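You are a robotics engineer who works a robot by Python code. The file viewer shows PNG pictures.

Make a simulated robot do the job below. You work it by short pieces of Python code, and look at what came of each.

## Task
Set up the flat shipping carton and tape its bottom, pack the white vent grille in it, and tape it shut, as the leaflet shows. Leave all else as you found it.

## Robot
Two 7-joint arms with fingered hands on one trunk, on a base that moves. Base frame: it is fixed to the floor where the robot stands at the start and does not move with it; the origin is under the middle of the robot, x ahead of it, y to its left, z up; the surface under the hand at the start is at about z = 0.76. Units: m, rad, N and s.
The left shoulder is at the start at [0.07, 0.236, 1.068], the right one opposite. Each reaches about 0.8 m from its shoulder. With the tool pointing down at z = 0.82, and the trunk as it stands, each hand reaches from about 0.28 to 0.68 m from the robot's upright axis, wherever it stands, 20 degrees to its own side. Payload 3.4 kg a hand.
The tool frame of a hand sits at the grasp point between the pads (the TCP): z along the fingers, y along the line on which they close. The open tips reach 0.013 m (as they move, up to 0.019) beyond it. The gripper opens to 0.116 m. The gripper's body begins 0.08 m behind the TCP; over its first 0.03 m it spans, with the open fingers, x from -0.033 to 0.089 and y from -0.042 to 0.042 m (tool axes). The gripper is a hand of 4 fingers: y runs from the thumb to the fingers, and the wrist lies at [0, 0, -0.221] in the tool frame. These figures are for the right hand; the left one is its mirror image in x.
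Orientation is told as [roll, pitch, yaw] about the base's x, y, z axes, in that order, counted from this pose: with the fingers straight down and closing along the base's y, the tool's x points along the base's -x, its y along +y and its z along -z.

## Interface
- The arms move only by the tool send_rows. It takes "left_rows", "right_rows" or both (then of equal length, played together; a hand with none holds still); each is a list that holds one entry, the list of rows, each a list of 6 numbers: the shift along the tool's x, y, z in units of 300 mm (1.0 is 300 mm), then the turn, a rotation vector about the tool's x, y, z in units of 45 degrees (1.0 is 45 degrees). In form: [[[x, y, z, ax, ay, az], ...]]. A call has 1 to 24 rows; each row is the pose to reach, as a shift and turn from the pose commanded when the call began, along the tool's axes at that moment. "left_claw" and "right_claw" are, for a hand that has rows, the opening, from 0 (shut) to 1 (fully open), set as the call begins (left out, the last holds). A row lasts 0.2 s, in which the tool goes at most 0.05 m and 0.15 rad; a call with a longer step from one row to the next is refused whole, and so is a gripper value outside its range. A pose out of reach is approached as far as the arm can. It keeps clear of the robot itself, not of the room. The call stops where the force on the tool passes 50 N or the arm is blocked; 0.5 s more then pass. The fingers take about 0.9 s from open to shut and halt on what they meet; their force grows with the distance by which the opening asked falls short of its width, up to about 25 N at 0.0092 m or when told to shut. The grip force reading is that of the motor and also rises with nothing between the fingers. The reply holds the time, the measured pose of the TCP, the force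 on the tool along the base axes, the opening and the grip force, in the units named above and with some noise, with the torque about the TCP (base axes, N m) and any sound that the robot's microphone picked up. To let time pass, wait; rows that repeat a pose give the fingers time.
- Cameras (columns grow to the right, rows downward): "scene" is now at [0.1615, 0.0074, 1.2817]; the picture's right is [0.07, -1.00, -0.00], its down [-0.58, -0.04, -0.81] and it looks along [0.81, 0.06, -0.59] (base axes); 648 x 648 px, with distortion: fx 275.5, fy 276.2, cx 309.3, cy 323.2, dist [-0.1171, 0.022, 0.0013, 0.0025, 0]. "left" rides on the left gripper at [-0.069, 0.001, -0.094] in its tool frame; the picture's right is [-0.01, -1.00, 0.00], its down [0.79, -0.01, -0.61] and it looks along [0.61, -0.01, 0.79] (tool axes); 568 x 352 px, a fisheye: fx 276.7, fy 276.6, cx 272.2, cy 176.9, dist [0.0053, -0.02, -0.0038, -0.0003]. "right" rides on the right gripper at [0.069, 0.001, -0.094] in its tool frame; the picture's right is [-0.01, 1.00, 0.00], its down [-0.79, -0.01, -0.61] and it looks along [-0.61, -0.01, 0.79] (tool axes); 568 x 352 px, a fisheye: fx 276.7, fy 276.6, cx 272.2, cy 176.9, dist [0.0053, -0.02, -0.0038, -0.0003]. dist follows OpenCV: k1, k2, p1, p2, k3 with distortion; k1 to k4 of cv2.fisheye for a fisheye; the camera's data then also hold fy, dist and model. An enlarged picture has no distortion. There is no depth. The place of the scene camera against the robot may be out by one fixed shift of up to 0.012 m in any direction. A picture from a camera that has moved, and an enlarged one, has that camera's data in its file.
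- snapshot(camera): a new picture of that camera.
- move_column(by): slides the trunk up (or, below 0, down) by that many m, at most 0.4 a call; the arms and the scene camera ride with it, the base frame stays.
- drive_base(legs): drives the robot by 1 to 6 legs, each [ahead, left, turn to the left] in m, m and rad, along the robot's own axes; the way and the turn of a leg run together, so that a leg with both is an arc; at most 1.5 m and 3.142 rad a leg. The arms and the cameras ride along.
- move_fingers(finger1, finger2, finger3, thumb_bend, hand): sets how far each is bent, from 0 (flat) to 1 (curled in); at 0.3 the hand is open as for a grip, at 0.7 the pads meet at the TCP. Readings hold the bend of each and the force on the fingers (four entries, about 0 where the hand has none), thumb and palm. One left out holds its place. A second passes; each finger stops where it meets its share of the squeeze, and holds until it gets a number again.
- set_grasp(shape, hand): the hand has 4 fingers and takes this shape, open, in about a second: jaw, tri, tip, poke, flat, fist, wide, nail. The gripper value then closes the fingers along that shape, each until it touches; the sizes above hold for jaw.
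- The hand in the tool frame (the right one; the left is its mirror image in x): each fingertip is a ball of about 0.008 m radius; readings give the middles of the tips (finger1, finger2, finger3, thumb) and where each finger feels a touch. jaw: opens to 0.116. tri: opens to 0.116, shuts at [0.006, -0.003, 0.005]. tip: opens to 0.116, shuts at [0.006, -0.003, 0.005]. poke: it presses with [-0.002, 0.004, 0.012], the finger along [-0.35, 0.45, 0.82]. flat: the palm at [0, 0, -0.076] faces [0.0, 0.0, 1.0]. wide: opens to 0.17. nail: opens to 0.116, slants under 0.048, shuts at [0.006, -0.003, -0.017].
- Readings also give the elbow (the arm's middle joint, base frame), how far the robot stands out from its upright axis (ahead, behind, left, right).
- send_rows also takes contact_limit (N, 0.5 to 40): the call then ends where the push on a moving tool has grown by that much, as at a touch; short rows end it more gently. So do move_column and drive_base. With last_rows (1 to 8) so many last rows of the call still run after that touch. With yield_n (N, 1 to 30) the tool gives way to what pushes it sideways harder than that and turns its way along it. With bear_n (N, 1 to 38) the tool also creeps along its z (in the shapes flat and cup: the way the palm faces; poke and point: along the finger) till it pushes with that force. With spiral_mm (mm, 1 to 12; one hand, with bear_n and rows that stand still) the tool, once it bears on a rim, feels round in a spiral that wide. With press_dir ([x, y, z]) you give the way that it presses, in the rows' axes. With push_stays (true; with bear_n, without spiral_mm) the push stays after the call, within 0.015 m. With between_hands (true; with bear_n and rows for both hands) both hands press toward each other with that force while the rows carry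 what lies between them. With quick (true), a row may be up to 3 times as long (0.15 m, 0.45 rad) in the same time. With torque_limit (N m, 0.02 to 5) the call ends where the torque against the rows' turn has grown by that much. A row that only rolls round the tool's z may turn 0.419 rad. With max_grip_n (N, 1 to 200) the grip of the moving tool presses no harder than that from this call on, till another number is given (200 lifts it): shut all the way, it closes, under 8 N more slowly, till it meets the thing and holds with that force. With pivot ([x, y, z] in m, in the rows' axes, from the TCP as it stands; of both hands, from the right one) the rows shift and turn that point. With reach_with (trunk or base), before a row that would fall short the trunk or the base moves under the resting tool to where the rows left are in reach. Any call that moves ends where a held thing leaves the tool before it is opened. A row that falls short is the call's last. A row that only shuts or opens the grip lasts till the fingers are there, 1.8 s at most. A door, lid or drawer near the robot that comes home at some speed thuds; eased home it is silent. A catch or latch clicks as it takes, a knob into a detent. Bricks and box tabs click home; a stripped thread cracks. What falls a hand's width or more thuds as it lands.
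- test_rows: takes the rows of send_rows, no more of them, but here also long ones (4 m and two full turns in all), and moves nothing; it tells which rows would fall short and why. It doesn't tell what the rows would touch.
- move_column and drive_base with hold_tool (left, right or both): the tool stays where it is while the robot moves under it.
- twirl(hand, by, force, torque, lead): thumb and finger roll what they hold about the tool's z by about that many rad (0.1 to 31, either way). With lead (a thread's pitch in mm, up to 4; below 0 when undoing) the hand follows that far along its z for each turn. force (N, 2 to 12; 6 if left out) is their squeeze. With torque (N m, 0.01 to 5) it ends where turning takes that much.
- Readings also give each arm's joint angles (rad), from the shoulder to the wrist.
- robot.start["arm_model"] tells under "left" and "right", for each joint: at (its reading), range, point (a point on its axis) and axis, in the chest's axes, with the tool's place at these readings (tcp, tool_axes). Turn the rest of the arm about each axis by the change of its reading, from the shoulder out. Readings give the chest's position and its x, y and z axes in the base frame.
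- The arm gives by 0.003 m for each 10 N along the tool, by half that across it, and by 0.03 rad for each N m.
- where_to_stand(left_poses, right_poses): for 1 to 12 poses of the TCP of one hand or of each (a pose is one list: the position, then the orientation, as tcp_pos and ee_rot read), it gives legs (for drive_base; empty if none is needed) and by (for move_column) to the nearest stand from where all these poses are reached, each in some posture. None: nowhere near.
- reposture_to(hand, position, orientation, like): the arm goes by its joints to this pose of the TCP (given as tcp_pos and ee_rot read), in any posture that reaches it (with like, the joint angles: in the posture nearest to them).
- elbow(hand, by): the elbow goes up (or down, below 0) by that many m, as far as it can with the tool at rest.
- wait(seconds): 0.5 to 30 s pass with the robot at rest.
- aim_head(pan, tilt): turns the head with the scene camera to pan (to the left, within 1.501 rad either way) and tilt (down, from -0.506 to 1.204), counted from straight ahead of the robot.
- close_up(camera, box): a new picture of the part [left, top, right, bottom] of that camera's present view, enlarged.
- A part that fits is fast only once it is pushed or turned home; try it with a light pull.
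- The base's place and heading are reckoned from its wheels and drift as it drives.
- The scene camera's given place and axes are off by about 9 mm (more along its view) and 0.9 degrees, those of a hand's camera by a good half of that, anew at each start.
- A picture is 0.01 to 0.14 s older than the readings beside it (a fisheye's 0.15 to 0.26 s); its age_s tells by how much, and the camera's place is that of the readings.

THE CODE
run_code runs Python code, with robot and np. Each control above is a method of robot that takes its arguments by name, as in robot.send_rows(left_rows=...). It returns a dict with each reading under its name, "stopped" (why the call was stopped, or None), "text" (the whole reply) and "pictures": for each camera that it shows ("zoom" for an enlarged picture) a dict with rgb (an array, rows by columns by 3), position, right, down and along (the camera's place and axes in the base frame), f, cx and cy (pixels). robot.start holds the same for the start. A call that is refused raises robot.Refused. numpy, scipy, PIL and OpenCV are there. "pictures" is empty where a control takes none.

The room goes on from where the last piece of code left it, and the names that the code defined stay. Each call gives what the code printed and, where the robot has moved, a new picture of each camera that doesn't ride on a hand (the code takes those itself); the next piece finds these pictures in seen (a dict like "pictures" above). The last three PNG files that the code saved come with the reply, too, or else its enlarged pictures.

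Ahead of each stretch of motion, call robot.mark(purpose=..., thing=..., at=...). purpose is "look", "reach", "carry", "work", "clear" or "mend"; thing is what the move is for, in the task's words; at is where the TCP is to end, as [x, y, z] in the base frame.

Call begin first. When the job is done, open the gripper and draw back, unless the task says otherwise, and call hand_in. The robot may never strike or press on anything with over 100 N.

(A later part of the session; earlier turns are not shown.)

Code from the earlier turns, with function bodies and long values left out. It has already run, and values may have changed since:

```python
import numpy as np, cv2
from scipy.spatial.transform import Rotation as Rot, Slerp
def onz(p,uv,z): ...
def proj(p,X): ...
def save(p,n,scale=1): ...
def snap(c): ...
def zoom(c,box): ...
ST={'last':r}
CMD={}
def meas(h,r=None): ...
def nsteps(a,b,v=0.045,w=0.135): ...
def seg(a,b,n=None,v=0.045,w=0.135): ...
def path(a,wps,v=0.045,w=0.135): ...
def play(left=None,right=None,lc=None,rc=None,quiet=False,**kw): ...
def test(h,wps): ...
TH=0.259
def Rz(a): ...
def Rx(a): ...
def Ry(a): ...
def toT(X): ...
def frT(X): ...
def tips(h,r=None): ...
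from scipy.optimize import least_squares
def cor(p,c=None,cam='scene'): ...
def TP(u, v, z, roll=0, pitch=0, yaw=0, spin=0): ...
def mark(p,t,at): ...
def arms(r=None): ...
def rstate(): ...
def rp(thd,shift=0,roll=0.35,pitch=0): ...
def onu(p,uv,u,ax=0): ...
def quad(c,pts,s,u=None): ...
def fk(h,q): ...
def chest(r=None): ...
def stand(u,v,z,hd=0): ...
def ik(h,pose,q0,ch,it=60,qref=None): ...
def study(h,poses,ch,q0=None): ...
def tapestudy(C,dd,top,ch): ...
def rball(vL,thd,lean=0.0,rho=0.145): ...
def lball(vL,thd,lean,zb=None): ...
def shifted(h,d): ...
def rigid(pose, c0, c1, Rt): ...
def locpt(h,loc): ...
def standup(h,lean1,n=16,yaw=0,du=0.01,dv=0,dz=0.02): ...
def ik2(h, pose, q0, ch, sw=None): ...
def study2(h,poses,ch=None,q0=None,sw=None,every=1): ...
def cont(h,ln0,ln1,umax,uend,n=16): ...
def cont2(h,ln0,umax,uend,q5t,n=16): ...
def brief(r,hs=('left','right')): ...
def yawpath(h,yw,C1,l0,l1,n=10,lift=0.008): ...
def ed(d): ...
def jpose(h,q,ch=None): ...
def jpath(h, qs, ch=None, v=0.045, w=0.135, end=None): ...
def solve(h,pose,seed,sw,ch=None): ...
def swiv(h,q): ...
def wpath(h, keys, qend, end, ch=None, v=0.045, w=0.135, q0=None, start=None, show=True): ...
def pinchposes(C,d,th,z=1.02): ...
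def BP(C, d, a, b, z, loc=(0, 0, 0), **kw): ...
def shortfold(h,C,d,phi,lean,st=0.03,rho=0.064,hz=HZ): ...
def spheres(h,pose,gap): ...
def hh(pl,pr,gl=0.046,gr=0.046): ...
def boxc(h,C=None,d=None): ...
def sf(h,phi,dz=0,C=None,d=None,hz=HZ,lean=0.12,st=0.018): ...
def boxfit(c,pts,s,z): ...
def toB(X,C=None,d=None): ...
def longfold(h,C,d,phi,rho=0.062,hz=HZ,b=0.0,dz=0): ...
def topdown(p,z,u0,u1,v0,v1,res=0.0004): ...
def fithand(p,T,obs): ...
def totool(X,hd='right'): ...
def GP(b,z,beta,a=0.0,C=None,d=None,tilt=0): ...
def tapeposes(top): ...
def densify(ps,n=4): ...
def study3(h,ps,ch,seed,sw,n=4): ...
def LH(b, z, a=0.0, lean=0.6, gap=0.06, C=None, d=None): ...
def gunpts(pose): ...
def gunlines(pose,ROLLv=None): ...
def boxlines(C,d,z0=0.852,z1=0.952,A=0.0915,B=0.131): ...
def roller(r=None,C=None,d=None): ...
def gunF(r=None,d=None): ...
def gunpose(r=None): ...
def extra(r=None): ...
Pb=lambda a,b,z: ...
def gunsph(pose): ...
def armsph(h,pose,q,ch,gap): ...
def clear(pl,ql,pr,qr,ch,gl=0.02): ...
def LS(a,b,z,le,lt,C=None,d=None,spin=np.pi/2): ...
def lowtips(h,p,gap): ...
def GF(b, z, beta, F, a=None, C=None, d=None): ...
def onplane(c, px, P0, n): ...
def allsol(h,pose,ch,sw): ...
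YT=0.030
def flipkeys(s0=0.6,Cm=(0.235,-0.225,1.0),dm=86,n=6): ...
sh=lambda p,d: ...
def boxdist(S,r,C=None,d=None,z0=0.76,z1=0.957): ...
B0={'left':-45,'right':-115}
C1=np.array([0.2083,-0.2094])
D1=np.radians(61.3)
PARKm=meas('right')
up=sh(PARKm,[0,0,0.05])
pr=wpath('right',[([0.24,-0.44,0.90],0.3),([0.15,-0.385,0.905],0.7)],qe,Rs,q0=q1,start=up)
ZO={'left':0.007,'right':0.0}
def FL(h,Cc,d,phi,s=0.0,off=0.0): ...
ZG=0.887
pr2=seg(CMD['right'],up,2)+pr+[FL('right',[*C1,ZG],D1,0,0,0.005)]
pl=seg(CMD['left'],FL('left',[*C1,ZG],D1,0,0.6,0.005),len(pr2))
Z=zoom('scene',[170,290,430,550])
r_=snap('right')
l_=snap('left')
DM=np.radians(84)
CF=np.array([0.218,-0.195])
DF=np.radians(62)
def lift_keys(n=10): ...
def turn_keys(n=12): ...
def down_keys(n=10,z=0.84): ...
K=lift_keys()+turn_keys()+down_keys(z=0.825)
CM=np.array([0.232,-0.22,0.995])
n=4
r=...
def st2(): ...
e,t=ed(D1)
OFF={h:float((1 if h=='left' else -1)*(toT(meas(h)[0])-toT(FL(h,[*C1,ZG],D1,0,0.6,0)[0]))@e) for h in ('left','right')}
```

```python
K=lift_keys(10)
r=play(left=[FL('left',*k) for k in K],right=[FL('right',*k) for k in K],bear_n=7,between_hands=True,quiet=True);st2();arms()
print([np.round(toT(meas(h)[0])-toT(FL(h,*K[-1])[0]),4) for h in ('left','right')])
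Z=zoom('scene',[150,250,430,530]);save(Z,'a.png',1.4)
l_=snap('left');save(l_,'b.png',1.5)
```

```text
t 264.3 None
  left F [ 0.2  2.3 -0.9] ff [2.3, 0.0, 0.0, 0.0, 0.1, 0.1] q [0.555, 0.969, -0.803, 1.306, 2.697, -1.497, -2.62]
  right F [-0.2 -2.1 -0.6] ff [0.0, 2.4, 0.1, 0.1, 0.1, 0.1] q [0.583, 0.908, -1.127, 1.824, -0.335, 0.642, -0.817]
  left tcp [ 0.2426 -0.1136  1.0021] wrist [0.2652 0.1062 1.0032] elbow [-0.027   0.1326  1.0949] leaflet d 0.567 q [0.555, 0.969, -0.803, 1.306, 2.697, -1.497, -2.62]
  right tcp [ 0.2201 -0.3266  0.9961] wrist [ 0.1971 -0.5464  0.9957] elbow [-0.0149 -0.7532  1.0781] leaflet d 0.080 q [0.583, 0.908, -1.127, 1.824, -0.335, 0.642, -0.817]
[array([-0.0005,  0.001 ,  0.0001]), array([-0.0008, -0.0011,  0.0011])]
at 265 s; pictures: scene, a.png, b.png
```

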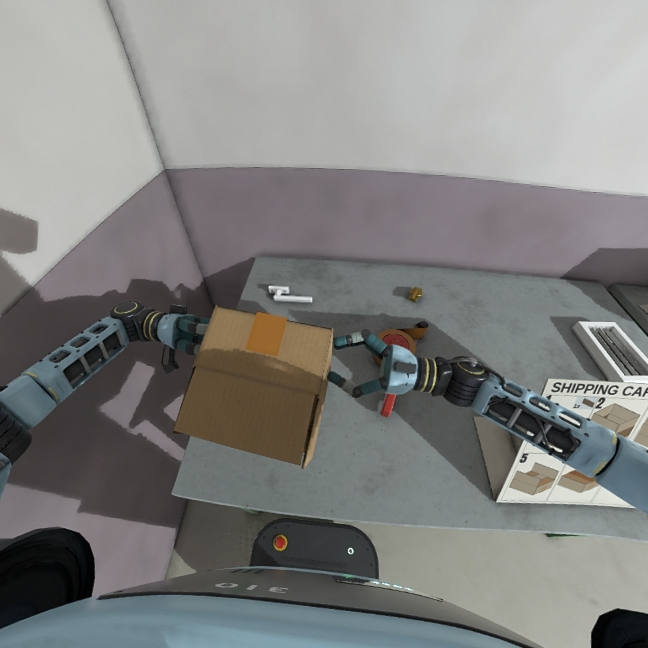

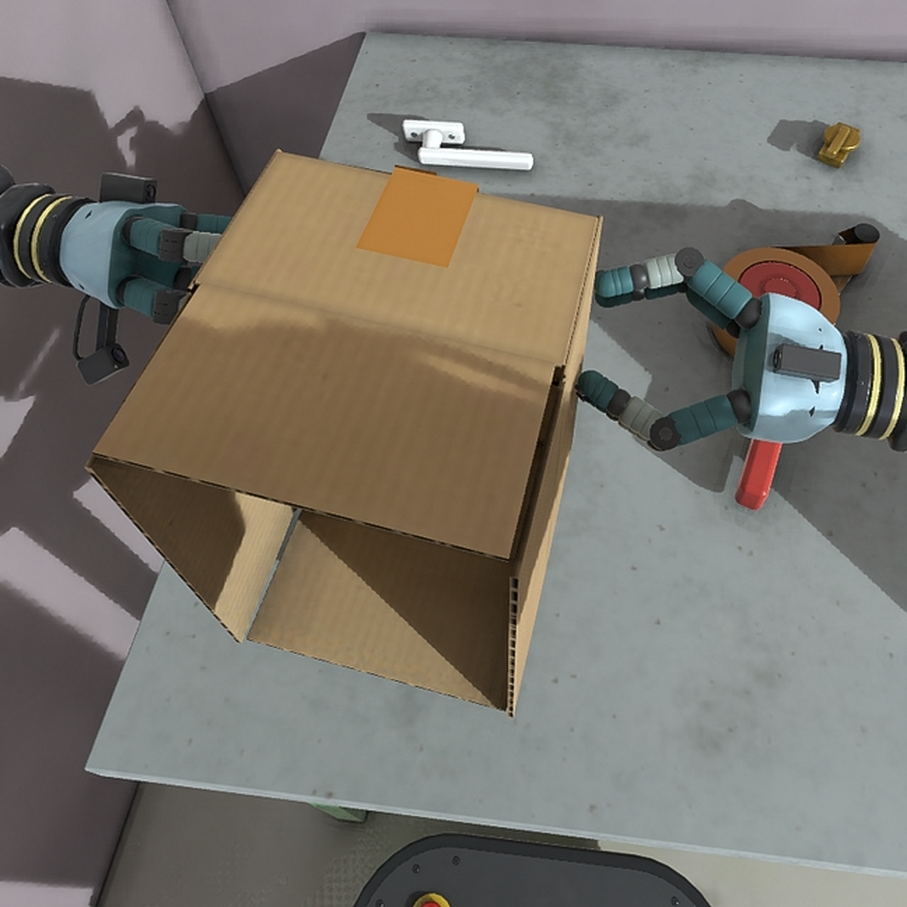

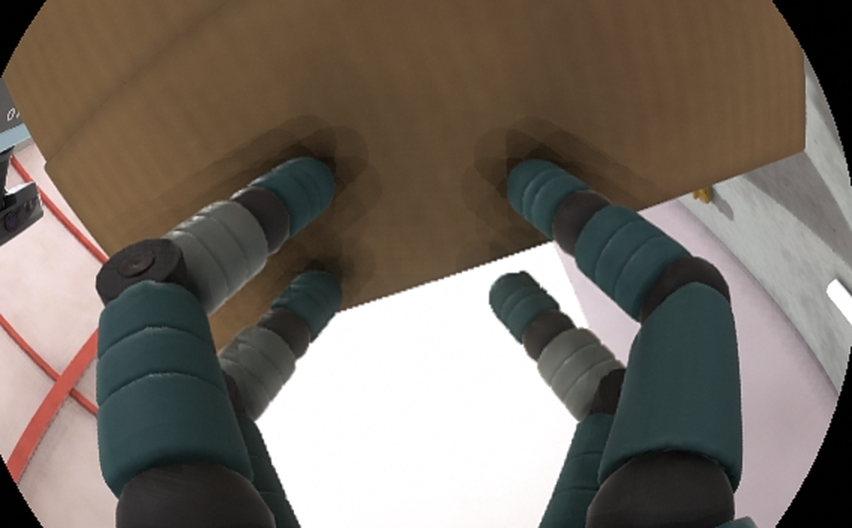

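```python
Zc=cor(Z)
def fitbox(c,px,pts,x0):
    # pts in box coordinates (a,b,height above the grip axis); x=(u,v,z,d,phi,tilt)
    def W(x,P): return frT(np.array(x[:3])+np.array(P)@(Rz(x[3])@Ry(x[5])@Rx(x[4])).T)
    r=least_squares(lambda x:(proj(c,W(x,pts))-px).ravel(),x0);print(np.round(r.x[:3],4),np.degrees(r.x[3:]).round(1),np.abs(r.fun).max().round(1));return r.x
h0=0.952-ZG
px=np.array([[278,152],[602,217],[195,285],[565,368],[515,715],[243,641]])/1.4
pts=[[0.0925,0.131,h0],[-0.0925,0.131,h0],[0.0925,0.131,h0-0.1],[-0.0925,0.131,h0-0.1],[-0.0925,-0.128,h0-0.19],[0.0925,-0.128,h0-0.19]]
xb=fitbox(Zc,px,pts,[*CM,DM,1.2,0])
Rb=Rz(xb[3])@Ry(xb[5])@Rx(xb[4])
for h in ('left','right'): print(h,np.round((toT(tips(h))-xb[:3])@Rb,4))
print(np.round(xb[:3]+np.array([[0,-0.131,h0],[0,-0.131,h0-0.19]])@Rb.T,3))
```

```text
[ 0.1808 -0.215   0.9634] [82.4 91.7 -0.9] 3.4
left [[0.1041 0.0438 0.0122]
 [0.1041 0.0732 0.0377]
 [0.1053 0.0323 0.081 ]
 [0.1041 0.0042 0.0555]]
right [[-0.1002  0.0053  0.0338]
 [-0.1011  0.0388  0.0185]
 [-0.0984  0.0662  0.0704]
 [-0.0989  0.0329  0.0865]]
[[ 0.242 -0.221  0.831]
 [ 0.053 -0.196  0.836]]
at 265 s; pictures: none, as the robot has not moved
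```

```python
e,t=ed(DM)
tl=lambda dz,sq:shifted('left',-e*sq+[0,0,dz]);tr=lambda dz,sq:shifted('right',e*sq+[0,0,dz])
study2('right',[tr(-0.075,0)])
mark('mend','stand the carton on its end to grip it anew',tr(-0.073,0)[0])
zs=[0,-0.02,-0.045,-0.06]
r=play(left=[tl(z,0.0018) for z in zs],right=[tr(z,0.0018) for z in zs],quiet=True);st2()
zs=[-0.005,-0.01,-0.015,-0.018]
r=play(left=[tl(z,0) for z in zs],right=[tr(z,0) for z in zs],contact_limit=3,quiet=True);st2();arms()
Z=zoom('scene',[150,280,430,560]);save(Z,'a.png',1.4)
l_=snap('left');save(l_,'b.png',1.5)
```

```text
r 0 tcp [ 0.22  -0.327  0.921] err 0.000 sw 1.29 q [ 0.54  0.78 -1.19  1.56 -0.27  0.76 -1.02] el [-0.01 -0.73  1.05] wr [ 0.2  -0.55  0.92] dL 0.069
t 266.8 None
  left F [1.2 7.2 0.2] ff [5.5, 0.8, 0.0, 0.0, 1.6, 0.1] q [0.449, 0.756, -0.593, 1.086, 2.452, -1.637, -2.656]
  right F [ 0.3 -7.9 -0.2] ff [2.5, 5.1, 0.0, 0.0, 0.0, 0.1] q [0.51, 0.803, -1.129, 1.634, -0.342, 0.742, -0.937]
t 268.2 stopped in row 4 (left hand): the force on the tool changed by as much as was asked; the commanded pose now lies on the row's line, as far along as the tool got
  left F [0.4 3.7 0. ] ff [2.5, 0.4, 0.0, 0.0, 0.0, 0.1] q [0.456, 0.728, -0.593, 1.031, 2.433, -1.658, -2.684]
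  right F [-0.2 -3.2 -1.3] ff [1.9, 0.1, 1.1, 0.0, 0.0, 0.0] q [0.496, 0.784, -1.129, 1.597, -0.346, 0.759, -0.956]
  left tcp [ 0.2427 -0.1124  0.9317] wrist [0.266  0.1074 0.9328] elbow [-0.0179  0.0869  1.047 ] leaflet d 0.573 q [0.456, 0.728, -0.593, 1.031, 2.433, -1.658, -2.684]
  right tcp [ 0.2194 -0.3266  0.9267] wrist [ 0.1978 -0.5465  0.9269] elbow [-0.0166 -0.7281  1.0487] leaflet d 0.070 q [0.496, 0.784, -1.129, 1.597, -0.346, 0.759, -0.956]
at 268 s; pictures: scene, a.png, b.png
```

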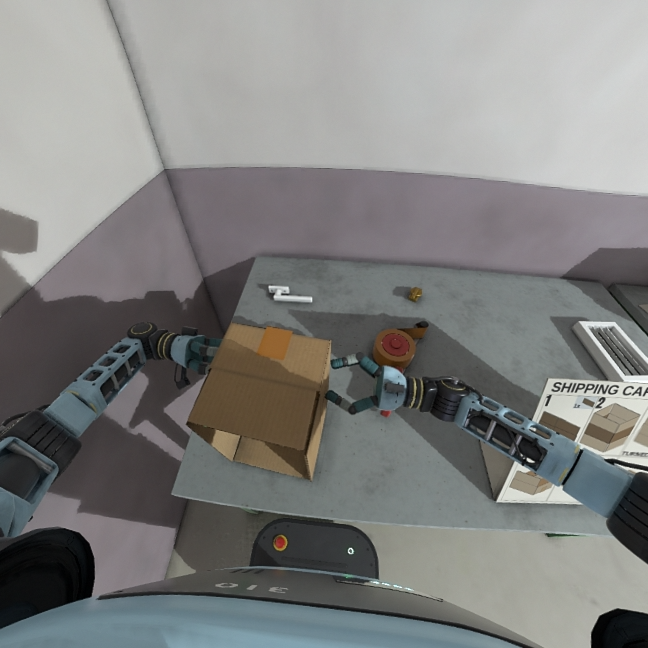

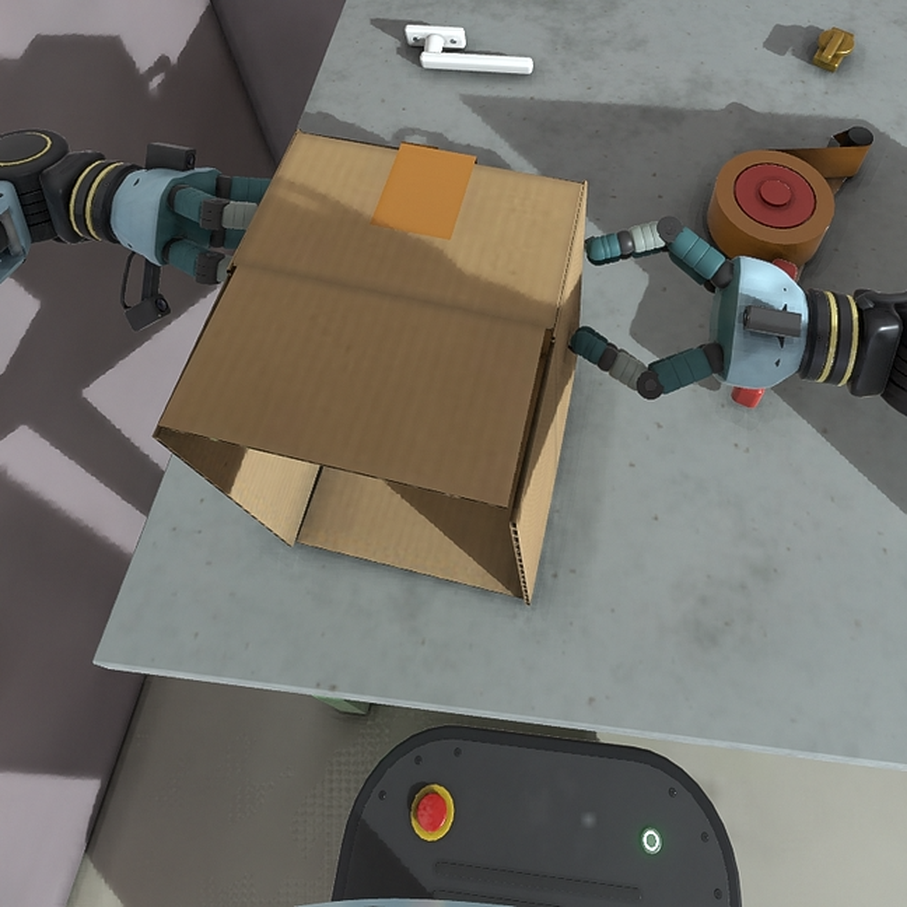

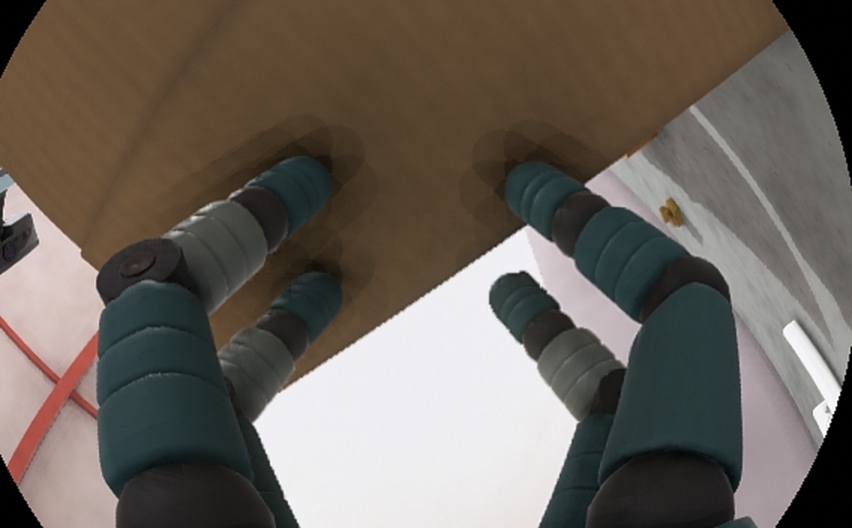

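```python
Zc=cor(Z)
px=np.array([[299,131],[586,182],[232,270],[556,333],[530,603],[294,545]])/1.4
xb=fitbox(Zc,px,pts,xb)
Rb=Rz(xb[3])@Ry(xb[5])@Rx(xb[4])
for h in ('left','right'): print(h,np.round((toT(tips(h))-xb[:3])@Rb,4))
print(np.round(xb[:3]+np.array([[0,-0.131,h0],[0,-0.131,h0-0.19]])@Rb.T,3))
r_=snap('right');save(r_,'b.png',1.5)
Z2=zoom('scene',[290,380,380,490]);save(Z2,'a.png',1.3)
```

```text
[ 0.1878 -0.2164  0.898 ] [83.4 87.5  0.9] 2.2
left [[ 0.1034  0.0426  0.0098]
 [ 0.1048  0.0684  0.0377]
 [ 0.1046  0.0248  0.0779]
 [ 0.1058 -0.0006  0.0516]]
right [[-0.1018 -0.0029  0.0262]
 [-0.1018  0.0294  0.0071]
 [-0.1009  0.0543  0.0652]
 [-0.1005  0.0199  0.0787]]
[[ 0.258 -0.226  0.77 ]
 [ 0.069 -0.205  0.762]]
at 268 s; pictures: b.png, a.png
```

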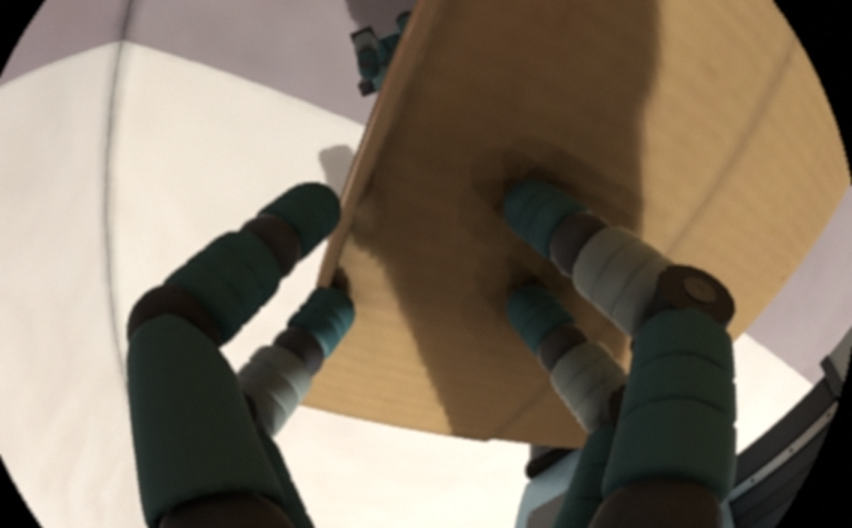

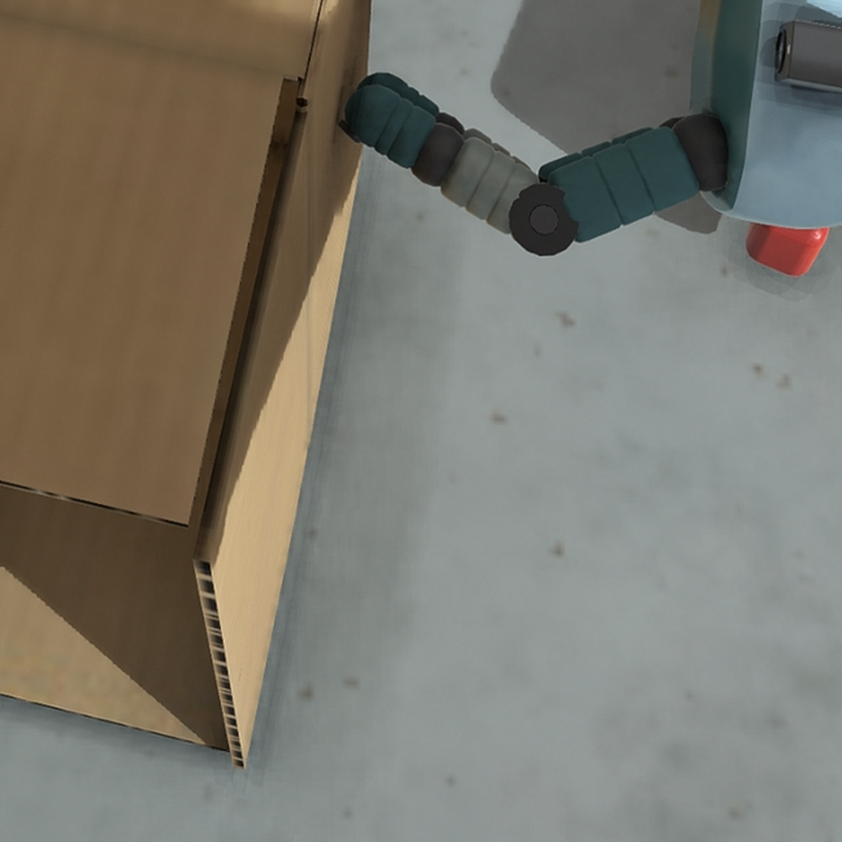

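```python
CB=np.array([0.188,-0.2165,0.892]);DB=np.radians(83.5)
G,rg=gunsph(PARKm)
def gdist(h,p,gap=0.044):
    A,ra=spheres(h,p,gap);return round(float((np.linalg.norm(A[:,None]-G[None],axis=2)-ra[:,None]-rg[None]).min()),3)
e,t=ed(DB)
c0=(toT(meas('left')[0])+toT(meas('right')[0]))/2-[0,0,0.0035];print(c0)
KR=[(c0+[0,0,-0.005],DM,0,0,0.001),(c0+[0,0,-0.005],DM,0,0,0.009)]
for k in np.linspace(0,1,7)[1:]:
    c=c0+[0,0,-0.005];KR.append((c+(CB-c)*[k,k,k**2],DB,90*k,0,0.010))
KR+=[(CB,DB,90,0,0.002)]
print([gdist('right',FL('right',*k)) for k in KR])
study2('right',[FL('right',*k) for k in KR],every=2);study2('left',[FL('left',*k) for k in KR],every=3)
def fin_keys(sq=-0.0035):
    K=[]
    for k in np.linspace(0,1,9)[1:]:
        f=np.clip((k-0.2)/0.8,0,1)*90
        need=0.76+0.131*np.cos(np.radians(f))+0.066*np.sin(np.radians(f))
        K.append(([CB[0]+0.035*k,CB[1]+0.005*k,need+0.012+0.03*min(1,3*k)],DB,90+f,0,sq))
    c=np.array(K[-1][0])
    for k in np.linspace(0,1,7)[1:]:
        K.append(([*(c[:2]+(CF-c[:2])*k),c[2]+(0.84-c[2])*k**2],DB+(DF-DB)*k,180,0.6*k,sq))
    return K
KF=fin_keys();print([gdist('right',FL('right',*k)) for k in KF])
study2('right',[FL('right',*k) for k in KR+KF],every=2)
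```

```text
[ 0.231  -0.2195  0.9257]
[0.036, 0.032, 0.026, 0.034, 0.051, 0.065, 0.062, 0.06, 0.062]
r 1 tcp [ 0.219 -0.334  0.921] err 0.000 sw 1.25 q [ 0.47  0.78 -1.11  1.57 -0.35  0.79 -0.96] el [-0.02 -0.73  1.05] wr [ 0.2  -0.55  0.92] dL 0.067
r 3 tcp [ 0.204 -0.334  0.918] err 0.000 sw 1.25 q [ 0.42  0.81 -1.09  1.62 -0.35  0.76 -0.47] el [-0.03 -0.73  1.05] wr [ 0.18 -0.55  0.92] dL 0.073
r 5 tcp [ 0.189 -0.333  0.908] err 0.000 sw 1.25 q [ 0.38  0.81 -1.09  1.64 -0.34  0.75  0.01] el [-0.04 -0.73  1.04] wr [ 0.16 -0.55  0.91] dL 0.077
r 7 tcp [ 0.175 -0.332  0.892] err 0.000 sw 1.25 q [ 0.34  0.81 -1.1   1.63 -0.33  0.76  0.48] el [-0.05 -0.73  1.04] wr [ 0.15 -0.55  0.89] dL 0.081
r 8 tcp [ 0.176 -0.324  0.892] err 0.000 sw 1.25 q [ 0.37  0.79 -1.14  1.62 -0.3   0.74  0.46] el [-0.04 -0.73  1.04] wr [ 0.15 -0.54  0.89] dL 0.084
l 2 tcp [ 0.239 -0.104  0.927] err 0.000 sw 1.10 q [ 0.47  0.71 -0.6   0.97  2.42 -1.7  -2.44] el [-0.02  0.09  1.05] wr [0.26 0.12 0.93] dL 0.581
l 5 tcp [ 0.222 -0.103  0.911] err 0.000 sw 1.10 q [ 0.4   0.72 -0.55  1.    2.4  -1.7  -1.68] el [-0.03  0.09  1.04] wr [0.25 0.12 0.91] dL 0.581
l 8 tcp [ 0.207 -0.11   0.892] err 0.000 sw 1.10 q [ 0.34  0.7  -0.54  1.01  2.37 -1.69 -1.2 ] el [-0.04  0.08  1.03] wr [0.23 0.11 0.89] dL 0.573
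[0.082, 0.095, 0.107, 0.105, 0.096, 0.08, 0.051, 0.021, 0.026, 0.033, 0.043, 0.053, 0.065, 0.076]
r 1 tcp [ 0.219 -0.334  0.921] err 0.000 sw 1.25 q [ 0.47  0.78 -1.11  1.57 -0.35  0.79 -0.96] el [-0.02 -0.73  1.05] wr [ 0.2  -0.55  0.92] dL 0.067
r 3 tcp [ 0.204 -0.334  0.918] err 0.000 sw 1.25 q [ 0.42  0.81 -1.09  1.62 -0.35  0.76 -0.47] el [-0.03 -0.73  1.05] wr [ 0.18 -0.55  0.92] dL 0.073
r 5 tcp [ 0.189 -0.333  0.908] err 0.000 sw 1.25 q [ 0.38  0.81 -1.09  1.64 -0.34  0.75  0.01] el [-0.04 -0.73  1.04] wr [ 0.16 -0.55  0.91] dL 0.077
r 7 tcp [ 0.175 -0.332  0.892] err 0.000 sw 1.25 q [ 0.34  0.81 -1.1   1.63 -0.33  0.76  0.48] el [-0.05 -0.73  1.04] wr [ 0.15 -0.55  0.89] dL 0.081
r 9 tcp [ 0.181 -0.318  0.914] err 0.000 sw 1.25 q [ 0.41  0.82 -1.15  1.69 -0.3   0.69  0.51] el [-0.04 -0.73  1.05] wr [ 0.16 -0.54  0.91] dL 0.088
r 11 tcp [ 0.19  -0.316  0.948] err 0.000 sw 1.25 q [ 0.45  0.86 -1.13  1.78 -0.34  0.64  0.96] el [-0.03 -0.74  1.06] wr [ 0.16 -0.54  0.95] dL 0.090
r 13 tcp [ 0.198 -0.315  0.939] err 0.000 sw 1.25 q [ 0.48  0.83 -1.15  1.72 -0.32  0.66  1.43] el [-0.03 -0.74  1.05] wr [ 0.17 -0.54  0.94] dL 0.086
r 15 tcp [ 0.207 -0.314  0.898] err 0.000 sw 1.25 q [ 0.48  0.73 -1.19  1.53 -0.28  0.75  1.82] el [-0.02 -0.72  1.04] wr [ 0.18 -0.53  0.9 ] dL 0.079
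r 17 tcp [ 0.204 -0.31   0.867] err 0.000 sw 1.25 q [ 0.45  0.69 -1.24  1.46 -0.17  0.72  1.91] el [-0.02 -0.71  1.03] wr [ 0.17 -0.53  0.87] dL 0.085
r 19 tcp [ 0.19  -0.301  0.861] err 0.000 sw 1.25 q [ 0.41  0.72 -1.31  1.57  0.12  0.58  1.61] el [-0.03 -0.71  1.03] wr [ 0.12 -0.51  0.86] dL 0.104
r 21 tcp [ 0.176 -0.291  0.849] err 0.000 sw 1.25 q [ 0.43  0.71 -1.46  1.61  0.59  0.55  1.14] el [-0.03 -0.71  1.03] wr [ 0.08 -0.49  0.85] dL 0.123
r 22 tcp [ 0.17  -0.286  0.84 ] err 0.000 sw 1.25 q [ 0.46  0.69 -1.55  1.61  0.84  0.59  0.9 ] el [-0.03 -0.7   1.02] wr [ 0.07 -0.48  0.84] dL 0.132
at 268 s; pictures: none, as the robot has not moved
```

```python
mark('mend','grip the carton anew',FL('right',CB,DB,90)[0])
KR2=KR+[(CB,DB,90,0,-0.0015),(CB,DB,90,0,-0.004),(CB,DB,90,0,-0.004)]
pl=path(CMD['left'],[FL('left',*k) for k in KR2]);pr=path(CMD['right'],[FL('right',*k) for k in KR2]);print(len(pl),len(pr))
def both(K):
    pl=[];pr=[];a=CMD['left'];b=CMD['right']
    for k in K:
        A=FL('left',*k);B=FL('right',*k);n=max(nsteps(a,A,0.045,0.14),nsteps(b,B,0.045,0.14),1)
        pl+=seg(a,A,n);pr+=seg(b,B,n);a,b=A,B
    return pl,pr
pl,pr=both(KR2);print(len(pl))
r=play(left=pl,right=pr,lc=0.38,rc=0.38,quiet=True);st2();arms()
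Z=zoom('scene',[150,280,430,560]);save(Z,'a.png',1.4)
l_=snap('left');save(l_,'b.png',1.5);r_=snap('right');save(r_,'c.png',1.5)
```

```text
18 18
18
t 272.4 None
  left F [ 2.1 19.1  2.5] ff [11.0, 0.1, 0.0, 0.0, 7.3, 0.0] q [0.41, 0.777, -0.744, 1.016, 2.538, -1.639, -1.271]
  right F [ -1.1 -18.7   2. ] ff [1.3, 2.7, 5.4, 0.0, 10.0, 0.0] q [0.586, 0.836, -1.436, 1.63, 0.003, 0.695, 0.243]
  left tcp [ 0.207  -0.1095  0.8922] wrist [0.2319 0.1101 0.8908] elbow [-0.0334  0.0952  1.047 ] leaflet d 0.574 q [0.41, 0.777, -0.744, 1.016, 2.538, -1.639, -1.271]
  right tcp [ 0.1759 -0.3221  0.8902] wrist [ 0.1495 -0.5415  0.8924] elbow [-0.0119 -0.7388  1.0583] leaflet d 0.079 q [0.586, 0.836, -1.436, 1.63, 0.003, 0.695, 0.243]
at 272 s; pictures: scene, a.png, b.png, c.png
```

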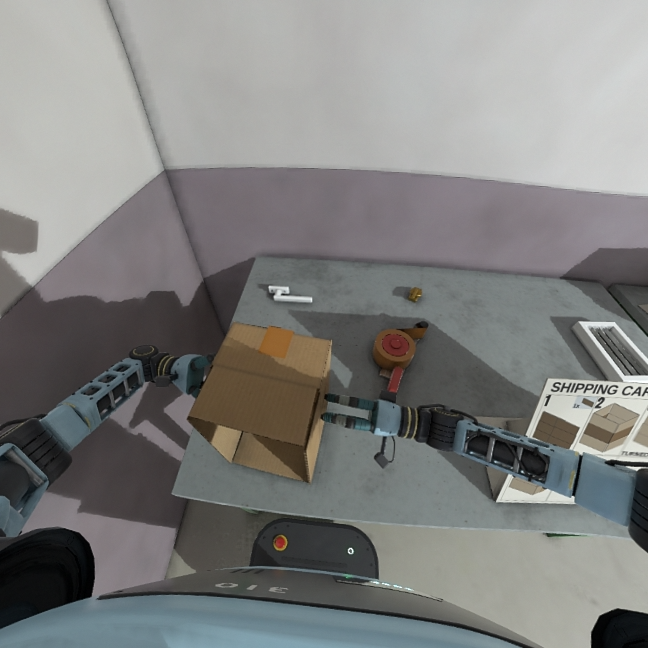

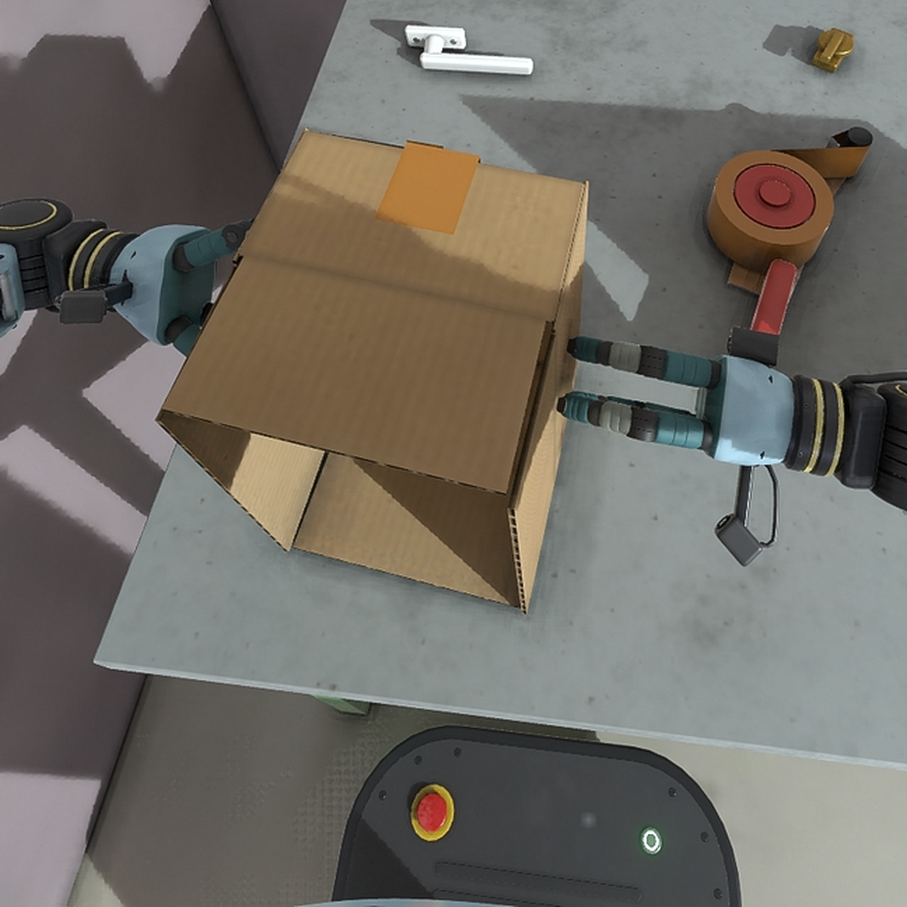

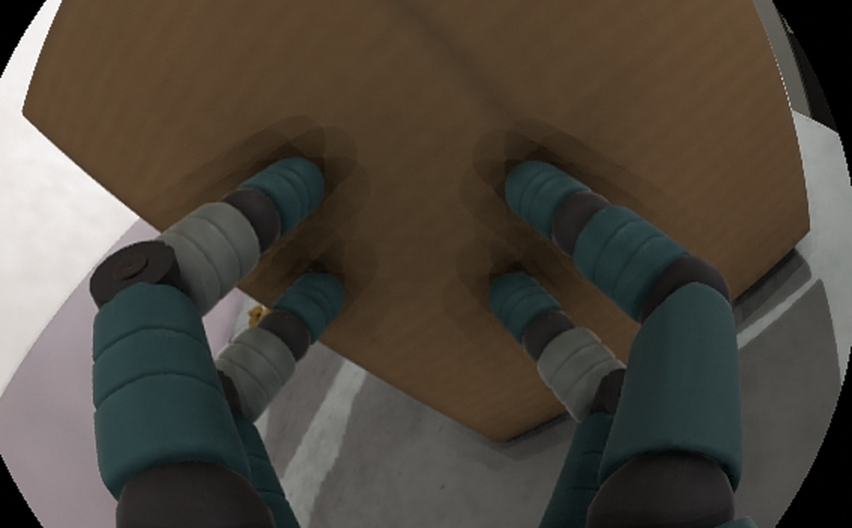

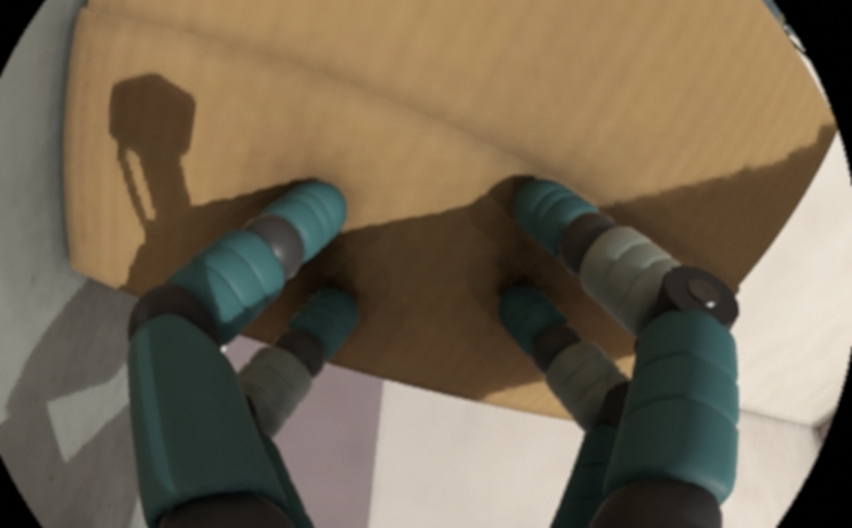

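```python
def fin_keys(sq=-0.0033):
    K=[]
    for k in np.linspace(0,1,13)[1:]:
        f=np.clip((k-0.12)/0.88,0,1)*90
        need=0.76+0.131*np.cos(np.radians(f))+0.068*np.sin(np.radians(f))
        K.append(([CB[0]+0.035*k,CB[1]+0.005*k,max(0.89,need+0.008+0.03*min(1,4*k))],DB,90+f,0,sq))
    c=np.array(K[-1][0])
    for k in np.linspace(0,1,8)[1:]:
        K.append(([*(c[:2]+(CF-c[:2])*k),c[2]+(0.843-c[2])*k**2],DB+(DF-DB)*k,180,0.55*k,sq))
    return K
KF=fin_keys()
mark('work','turn the carton upright',FL('right',[*CF,0.828],DF,180)[0])
pl,pr=both(KF[:12]);r=play(left=pl,right=pr,quiet=True);st2()
Z=zoom('scene',[150,250,430,530]);save(Z,'a.png',1.3)
ok=not r['stopped'] and abs(r['left_contact_force'][1])>6
if ok:
    pl,pr=both(KF[12:]);r=play(left=pl,right=pr,quiet=True);st2();arms()
    Z=zoom('scene',[150,250,430,530]);save(Z,'b.png',1.3)
    r_=snap('right');save(r_,'c.png',1.5)
```

```text
t 277.4 None
  left F [ 4.3 17.  -0.6] ff [4.9, 3.2, 1.9, 0.1, 6.7, 0.1] q [0.567, 0.67, -0.831, 0.75, 2.527, -1.728, 0.255]
  right F [ -3.7 -16.8   0.2] ff [0.5, 3.1, 3.1, 0.1, 10.2, 0.1] q [0.915, 0.738, -1.812, 1.487, 0.372, 0.792, 1.634]
t 279.4 None
  left F [ 5.7 13.5  0.3] ff [0.0, 0.0, 4.7, 0.0, 9.9, 0.1] q [0.7, 0.707, -0.96, 0.75, 2.325, -1.531, 0.229]
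  right F [ -6.9 -13.   -0.5] ff [2.4, 3.5, 4.5, 0.0, 4.2, 0.0] q [0.363, 0.698, -1.449, 1.63, 0.738, 0.539, 0.949]
  left tcp [ 0.2705 -0.0843  0.8419] wrist [0.2873 0.1214 0.9209] elbow [0.022  0.0779 1.0723] leaflet d 0.615 q [0.7, 0.707, -0.96, 0.75, 2.325, -1.531, 0.229]
  right tcp [ 0.1658 -0.2874  0.8396] wrist [ 0.0616 -0.4822  0.8413] elbow [-0.0469 -0.7074  1.0175] leaflet d 0.137 q [0.363, 0.698, -1.449, 1.63, 0.738, 0.539, 0.949]
at 279 s; pictures: scene, a.png, b.png, c.png
```

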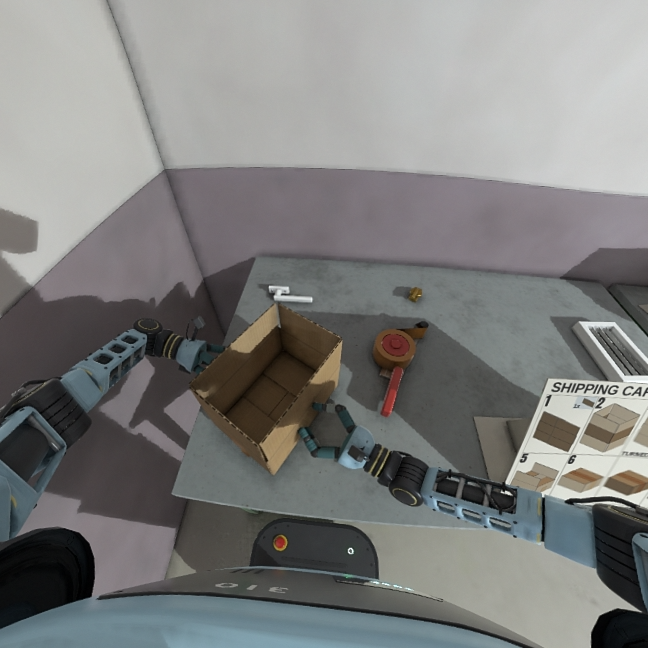

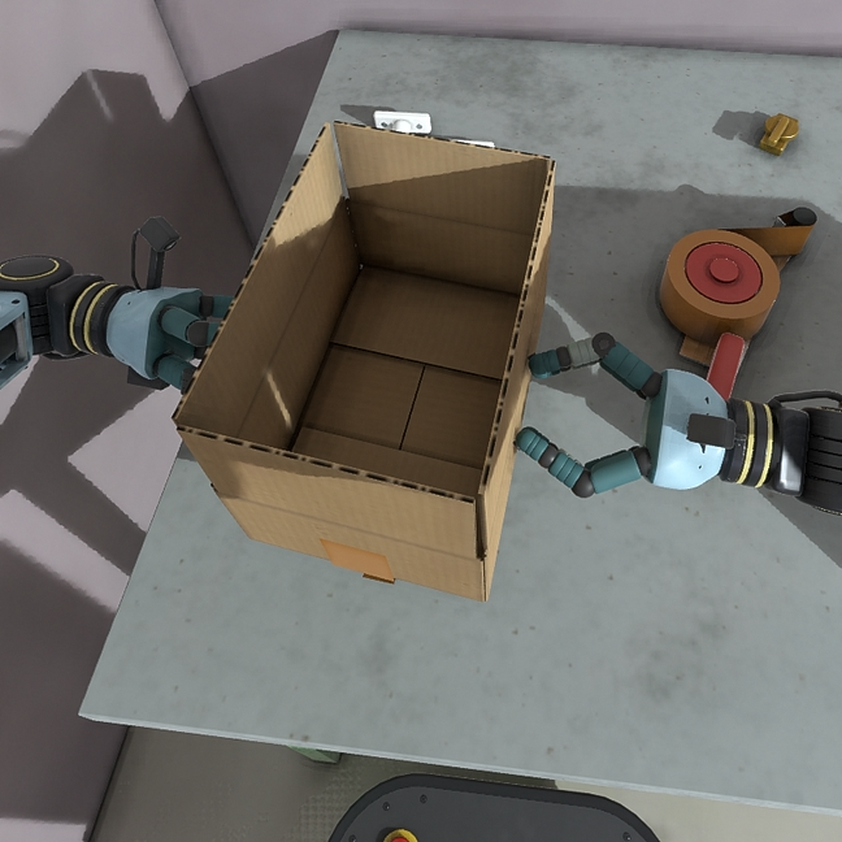

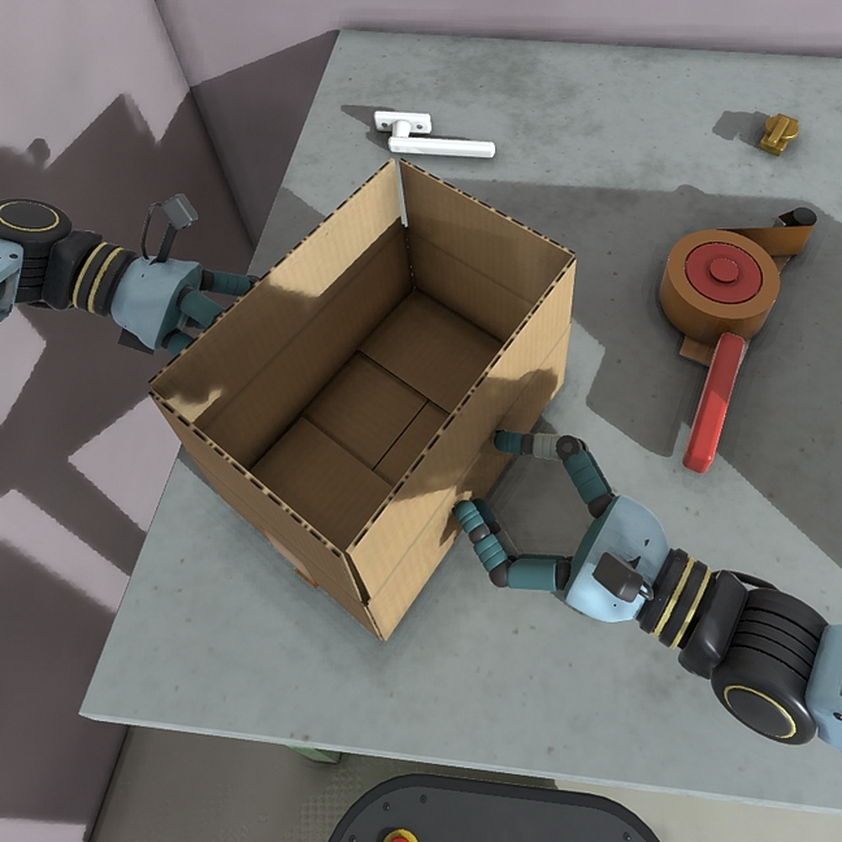

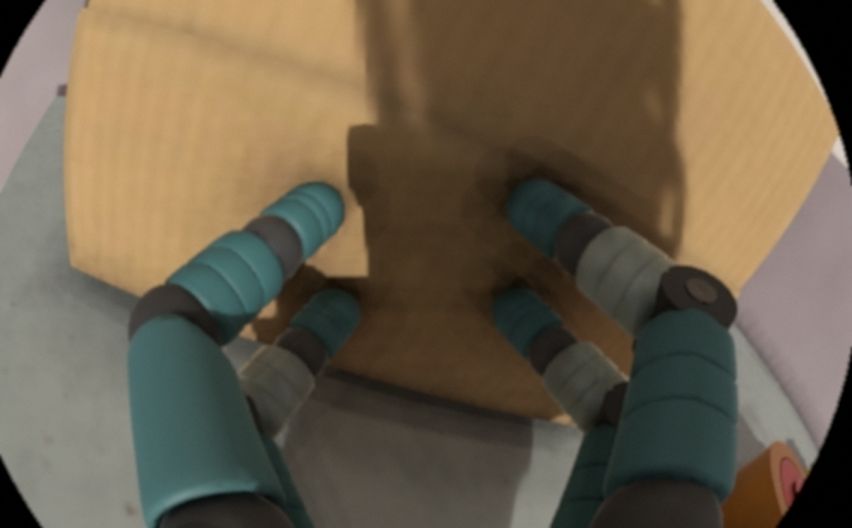

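```python
mark('carry','set the carton down upright',FL('right',[*CF,0.828],DF,180)[0])
zs=[-0.005,-0.010,-0.015]
r=play(left=[shifted('left',[0,0,z]) for z in zs],right=[shifted('right',[0,0,z]) for z in zs],contact_limit=4,quiet=True);st2();arms()
s=snap('scene');sc=cor(s)
print('leg feet',toT(onz(sc,np.array([[270,521],[285,525],[560,535]]),0.0)))
ch=chest();C1=CF.copy();D1=DF;HZ2=0.862
LT=sh(sf('left',78,hz=HZ2),[-0.02,0.04,0.16]);print(toT(LT[0]))
allsol('left',LT,ch,1.1)
RT=TP(0.27,-0.52,1.05,spin=-0.1);allsol('right',RT,ch,1.0)
```

```text
t 280.9 stopped in row 3 (left hand): the force on the tool changed by as much as was asked; the commanded pose now lies on the row's line, as far along as the tool got
  left F [3.  5.5 0.7] ff [0.0, 0.0, 0.9, 0.0, 5.1, 0.1] q [0.716, 0.653, -0.96, 0.639, 2.309, -1.566, 0.18]
  right F [-2.7 -5.3  0. ] ff [1.1, 0.1, 0.0, 0.0, 4.5, 0.0] q [0.377, 0.675, -1.48, 1.564, 0.709, 0.592, 0.986]
  left tcp [ 0.2699 -0.0829  0.831 ] wrist [0.287  0.1232 0.9091] elbow [0.0313 0.0679 1.0649] leaflet d 0.617 q [0.716, 0.653, -0.96, 0.639, 2.309, -1.566, 0.18]
  right tcp [ 0.1653 -0.2888  0.8269] wrist [ 0.0631 -0.4847  0.8273] elbow [-0.0432 -0.6996  1.0166] leaflet d 0.134 q [0.377, 0.675, -1.48, 1.564, 0.709, 0.592, 0.986]
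leg feet [[ 0.0081 -0.1137  0.    ]
 [ 0.0009 -0.1811  0.    ]
 [ 0.0394 -1.3896  0.    ]]
[ 0.1324 -0.1405  1.0488]
left err 0.000 [ 0.85  0.92 -0.68  2.45 -1.73  1.98  0.79] [0.02 0.13 1.13] [ 0.11 -0.13  1.27]
left err 0.000 [ 0.85  0.92 -0.68  2.45  1.41 -1.98 -2.35] [0.02 0.13 1.13] [ 0.11 -0.13  1.27]
right err 0.000 [-2.09  2.45  2.36  1.8   1.25 -2.06 -0.59] [ 0.07 -0.71  1.14] [ 0.27 -0.52  1.27]
right err 0.000 [ 1.05  0.69 -0.78  1.8  -1.89  2.06  2.55] [ 0.07 -0.71  1.14] [ 0.27 -0.52  1.27]
right err 0.000 [ 1.05  0.69 -0.78  1.8   1.25 -2.06 -0.59] [ 0.07 -0.71  1.14] [ 0.27 -0.52  1.27]
at 281 s; pictures: scene
```

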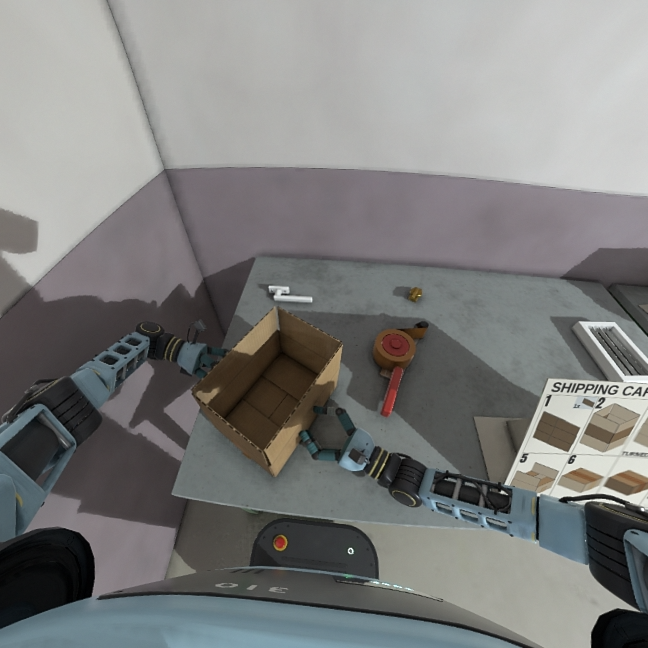

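```python
e,t=ed(D1)
LT=TP(0.16,-0.01,1.01,pitch=-0.35,spin=1.15);RT=TP(0.29,-0.52,1.0,pitch=-0.2,spin=-0.1)
l1=shifted('left',e*0.022+[0,0,0.003]);r1=shifted('right',-e*0.022+[0,0,0.003])
ql=solve('left',LT,[0.85,0.92,-0.68,2.2,1.4,-1.7,-2.2],1.1);qr=solve('right',RT,[1.05,0.69,-0.78,1.8,1.25,-1.8,-0.59],1.0)
q0l=solve('left',l1,ST['last']['left_joint angles'],None);q0r=solve('right',r1,ST['last']['right_joint angles'],None)
pl=wpath('left',[([0.28,-0.03,0.95],0.25),([0.23,-0.01,1.01],0.6)],ql,LT,q0=q0l,start=l1)
pr=wpath('right',[([0.17,-0.37,0.93],0.3),([0.22,-0.44,0.99],0.65)],qr,RT,q0=q0r,start=r1)
print([boxdist(*spheres('left',p,0.044)) for p in pl]);print([boxdist(*spheres('right',p,0.044)) for p in pr]);print([gdist('right',p) for p in pr])
```

```text
left solve err 0.000 [-0.26  1.08  0.33  2.53  1.07 -1.71 -2.87] el [-0.14  0.16  1.11] wr [ 0.08 -0.01  1.22]
right solve err 0.000 [ 0.86  0.74 -0.76  1.92  1.   -1.85 -0.64] el [ 0.05 -0.72  1.11] wr [ 0.25 -0.52  1.22]
left solve err 0.000 [ 0.86  0.47 -0.79  0.2   2.06 -1.75  0.05] el [0.07 0.02 1.08] wr [0.3  0.14 0.91]
right solve err 0.000 [ 0.29  0.73 -1.38  1.61  0.58  0.58  1.07] el [-0.06 -0.72  1.02] wr [ 0.05 -0.5   0.83]
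l [ 0.28  -0.047  0.892] dir [-0.34 -0.67 -0.66] q [ 1.    0.7  -1.07  0.78  1.94 -1.75 -0.31] el [0.06 0.08 1.12] wr [0.36 0.1  1.04] dL 0.647
l [ 0.28 -0.03  0.95] dir [-0.28 -0.51 -0.81] q [ 1.04  0.88 -1.01  1.16  1.81 -1.74 -0.68] el [0.04 0.11 1.14] wr [0.34 0.08 1.13] dL 0.658
l [ 0.255 -0.02   0.98 ] dir [-0.16 -0.34 -0.93] q [ 0.91  1.04 -0.83  1.57  1.64 -1.73 -1.19] el [0.   0.14 1.15] wr [0.29 0.06 1.19] dL 0.662
l [ 0.23 -0.01  1.01] dir [ 0.04 -0.19 -0.98] q [ 0.64  1.16 -0.49  1.95  1.47 -1.73 -1.7 ] el [-0.04  0.16  1.15] wr [0.22 0.03 1.23] dL 0.669
l [ 0.195 -0.01   1.01 ] dir [ 0.2  -0.08 -0.98] q [ 0.17  1.16 -0.04  2.27  1.27 -1.72 -2.29] el [-0.09  0.17  1.13] wr [0.15 0.01 1.23] dL 0.667
l [ 0.16 -0.01  1.01] dir [ 0.34  0.   -0.94] q [-0.26  1.08  0.33  2.53  1.07 -1.71 -2.87] el [-0.14  0.16  1.11] wr [ 0.08 -0.01  1.22] dL 0.667
35 rows every row is in reach
left 
r [ 0.162 -0.339  0.88 ] dir [ 0.51  0.85 -0.16] q [ 0.1   0.93 -1.09  1.99  0.64  0.22  0.82] el [-0.1  -0.76  1.05] wr [ 0.05 -0.53  0.91] dL 0.146
r [ 0.17 -0.37  0.93] dir [ 0.53  0.79 -0.31] q [-0.13  1.03 -0.7   2.28  0.7  -0.15  0.56] el [-0.13 -0.78  1.07] wr [ 0.05 -0.55  1.  ] dL 0.163
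r [ 0.195 -0.405  0.96 ] dir [ 0.53  0.68 -0.51] q [-0.15  1.04 -0.44  2.41  0.78 -0.57  0.26] el [-0.12 -0.78  1.08] wr [ 0.08 -0.56  1.07] dL 0.167
r [ 0.22 -0.44  0.99] dir [ 0.53  0.51 -0.68] q [ 0.07  1.02 -0.38  2.45  0.85 -1.   -0.04] el [-0.09 -0.78  1.08] wr [ 0.1  -0.55  1.14] dL 0.175
r [ 0.255 -0.48   0.995] dir [ 0.45  0.28 -0.85] q [ 0.47  0.93 -0.55  2.29  0.93 -1.43 -0.34] el [-0.03 -0.76  1.09] wr [ 0.16 -0.54  1.18] dL 0.161
r [ 0.29 -0.52  1.  ] dir [ 0.2  -0.   -0.98] q [ 0.86  0.74 -0.76  1.92  1.   -1.85 -0.64] el [ 0.05 -0.72  1.11] wr [ 0.25 -0.52  1.22] dL 0.136
19 rows every row is in reach
right 
[0.022, 0.022, 0.021, 0.024, 0.027, 0.031, 0.035, 0.04, 0.044, 0.045, 0.045, 0.045, 0.045, 0.043, 0.042, 0.042, 0.043, 0.044, 0.046, 0.048, 0.05, 0.053, 0.056, 0.059, 0.057, 0.054, 0.051, 0.048, 0.045, 0.042, 0.04, 0.038, 0.038, 0.039, 0.043]
[0.032, 0.041, 0.048, 0.056, 0.061, 0.066, 0.071, 0.076, 0.081, 0.086, 0.092, 0.098, 0.101, 0.105, 0.11, 0.116, 0.125, 0.134, 0.142]
[0.079, 0.091, 0.109, 0.119, 0.118, 0.116, 0.116, 0.119, 0.125, 0.134, 0.144, 0.149, 0.15, 0.153, 0.159, 0.165, 0.172, 0.176, 0.176]
at 281 s; pictures: scene
```

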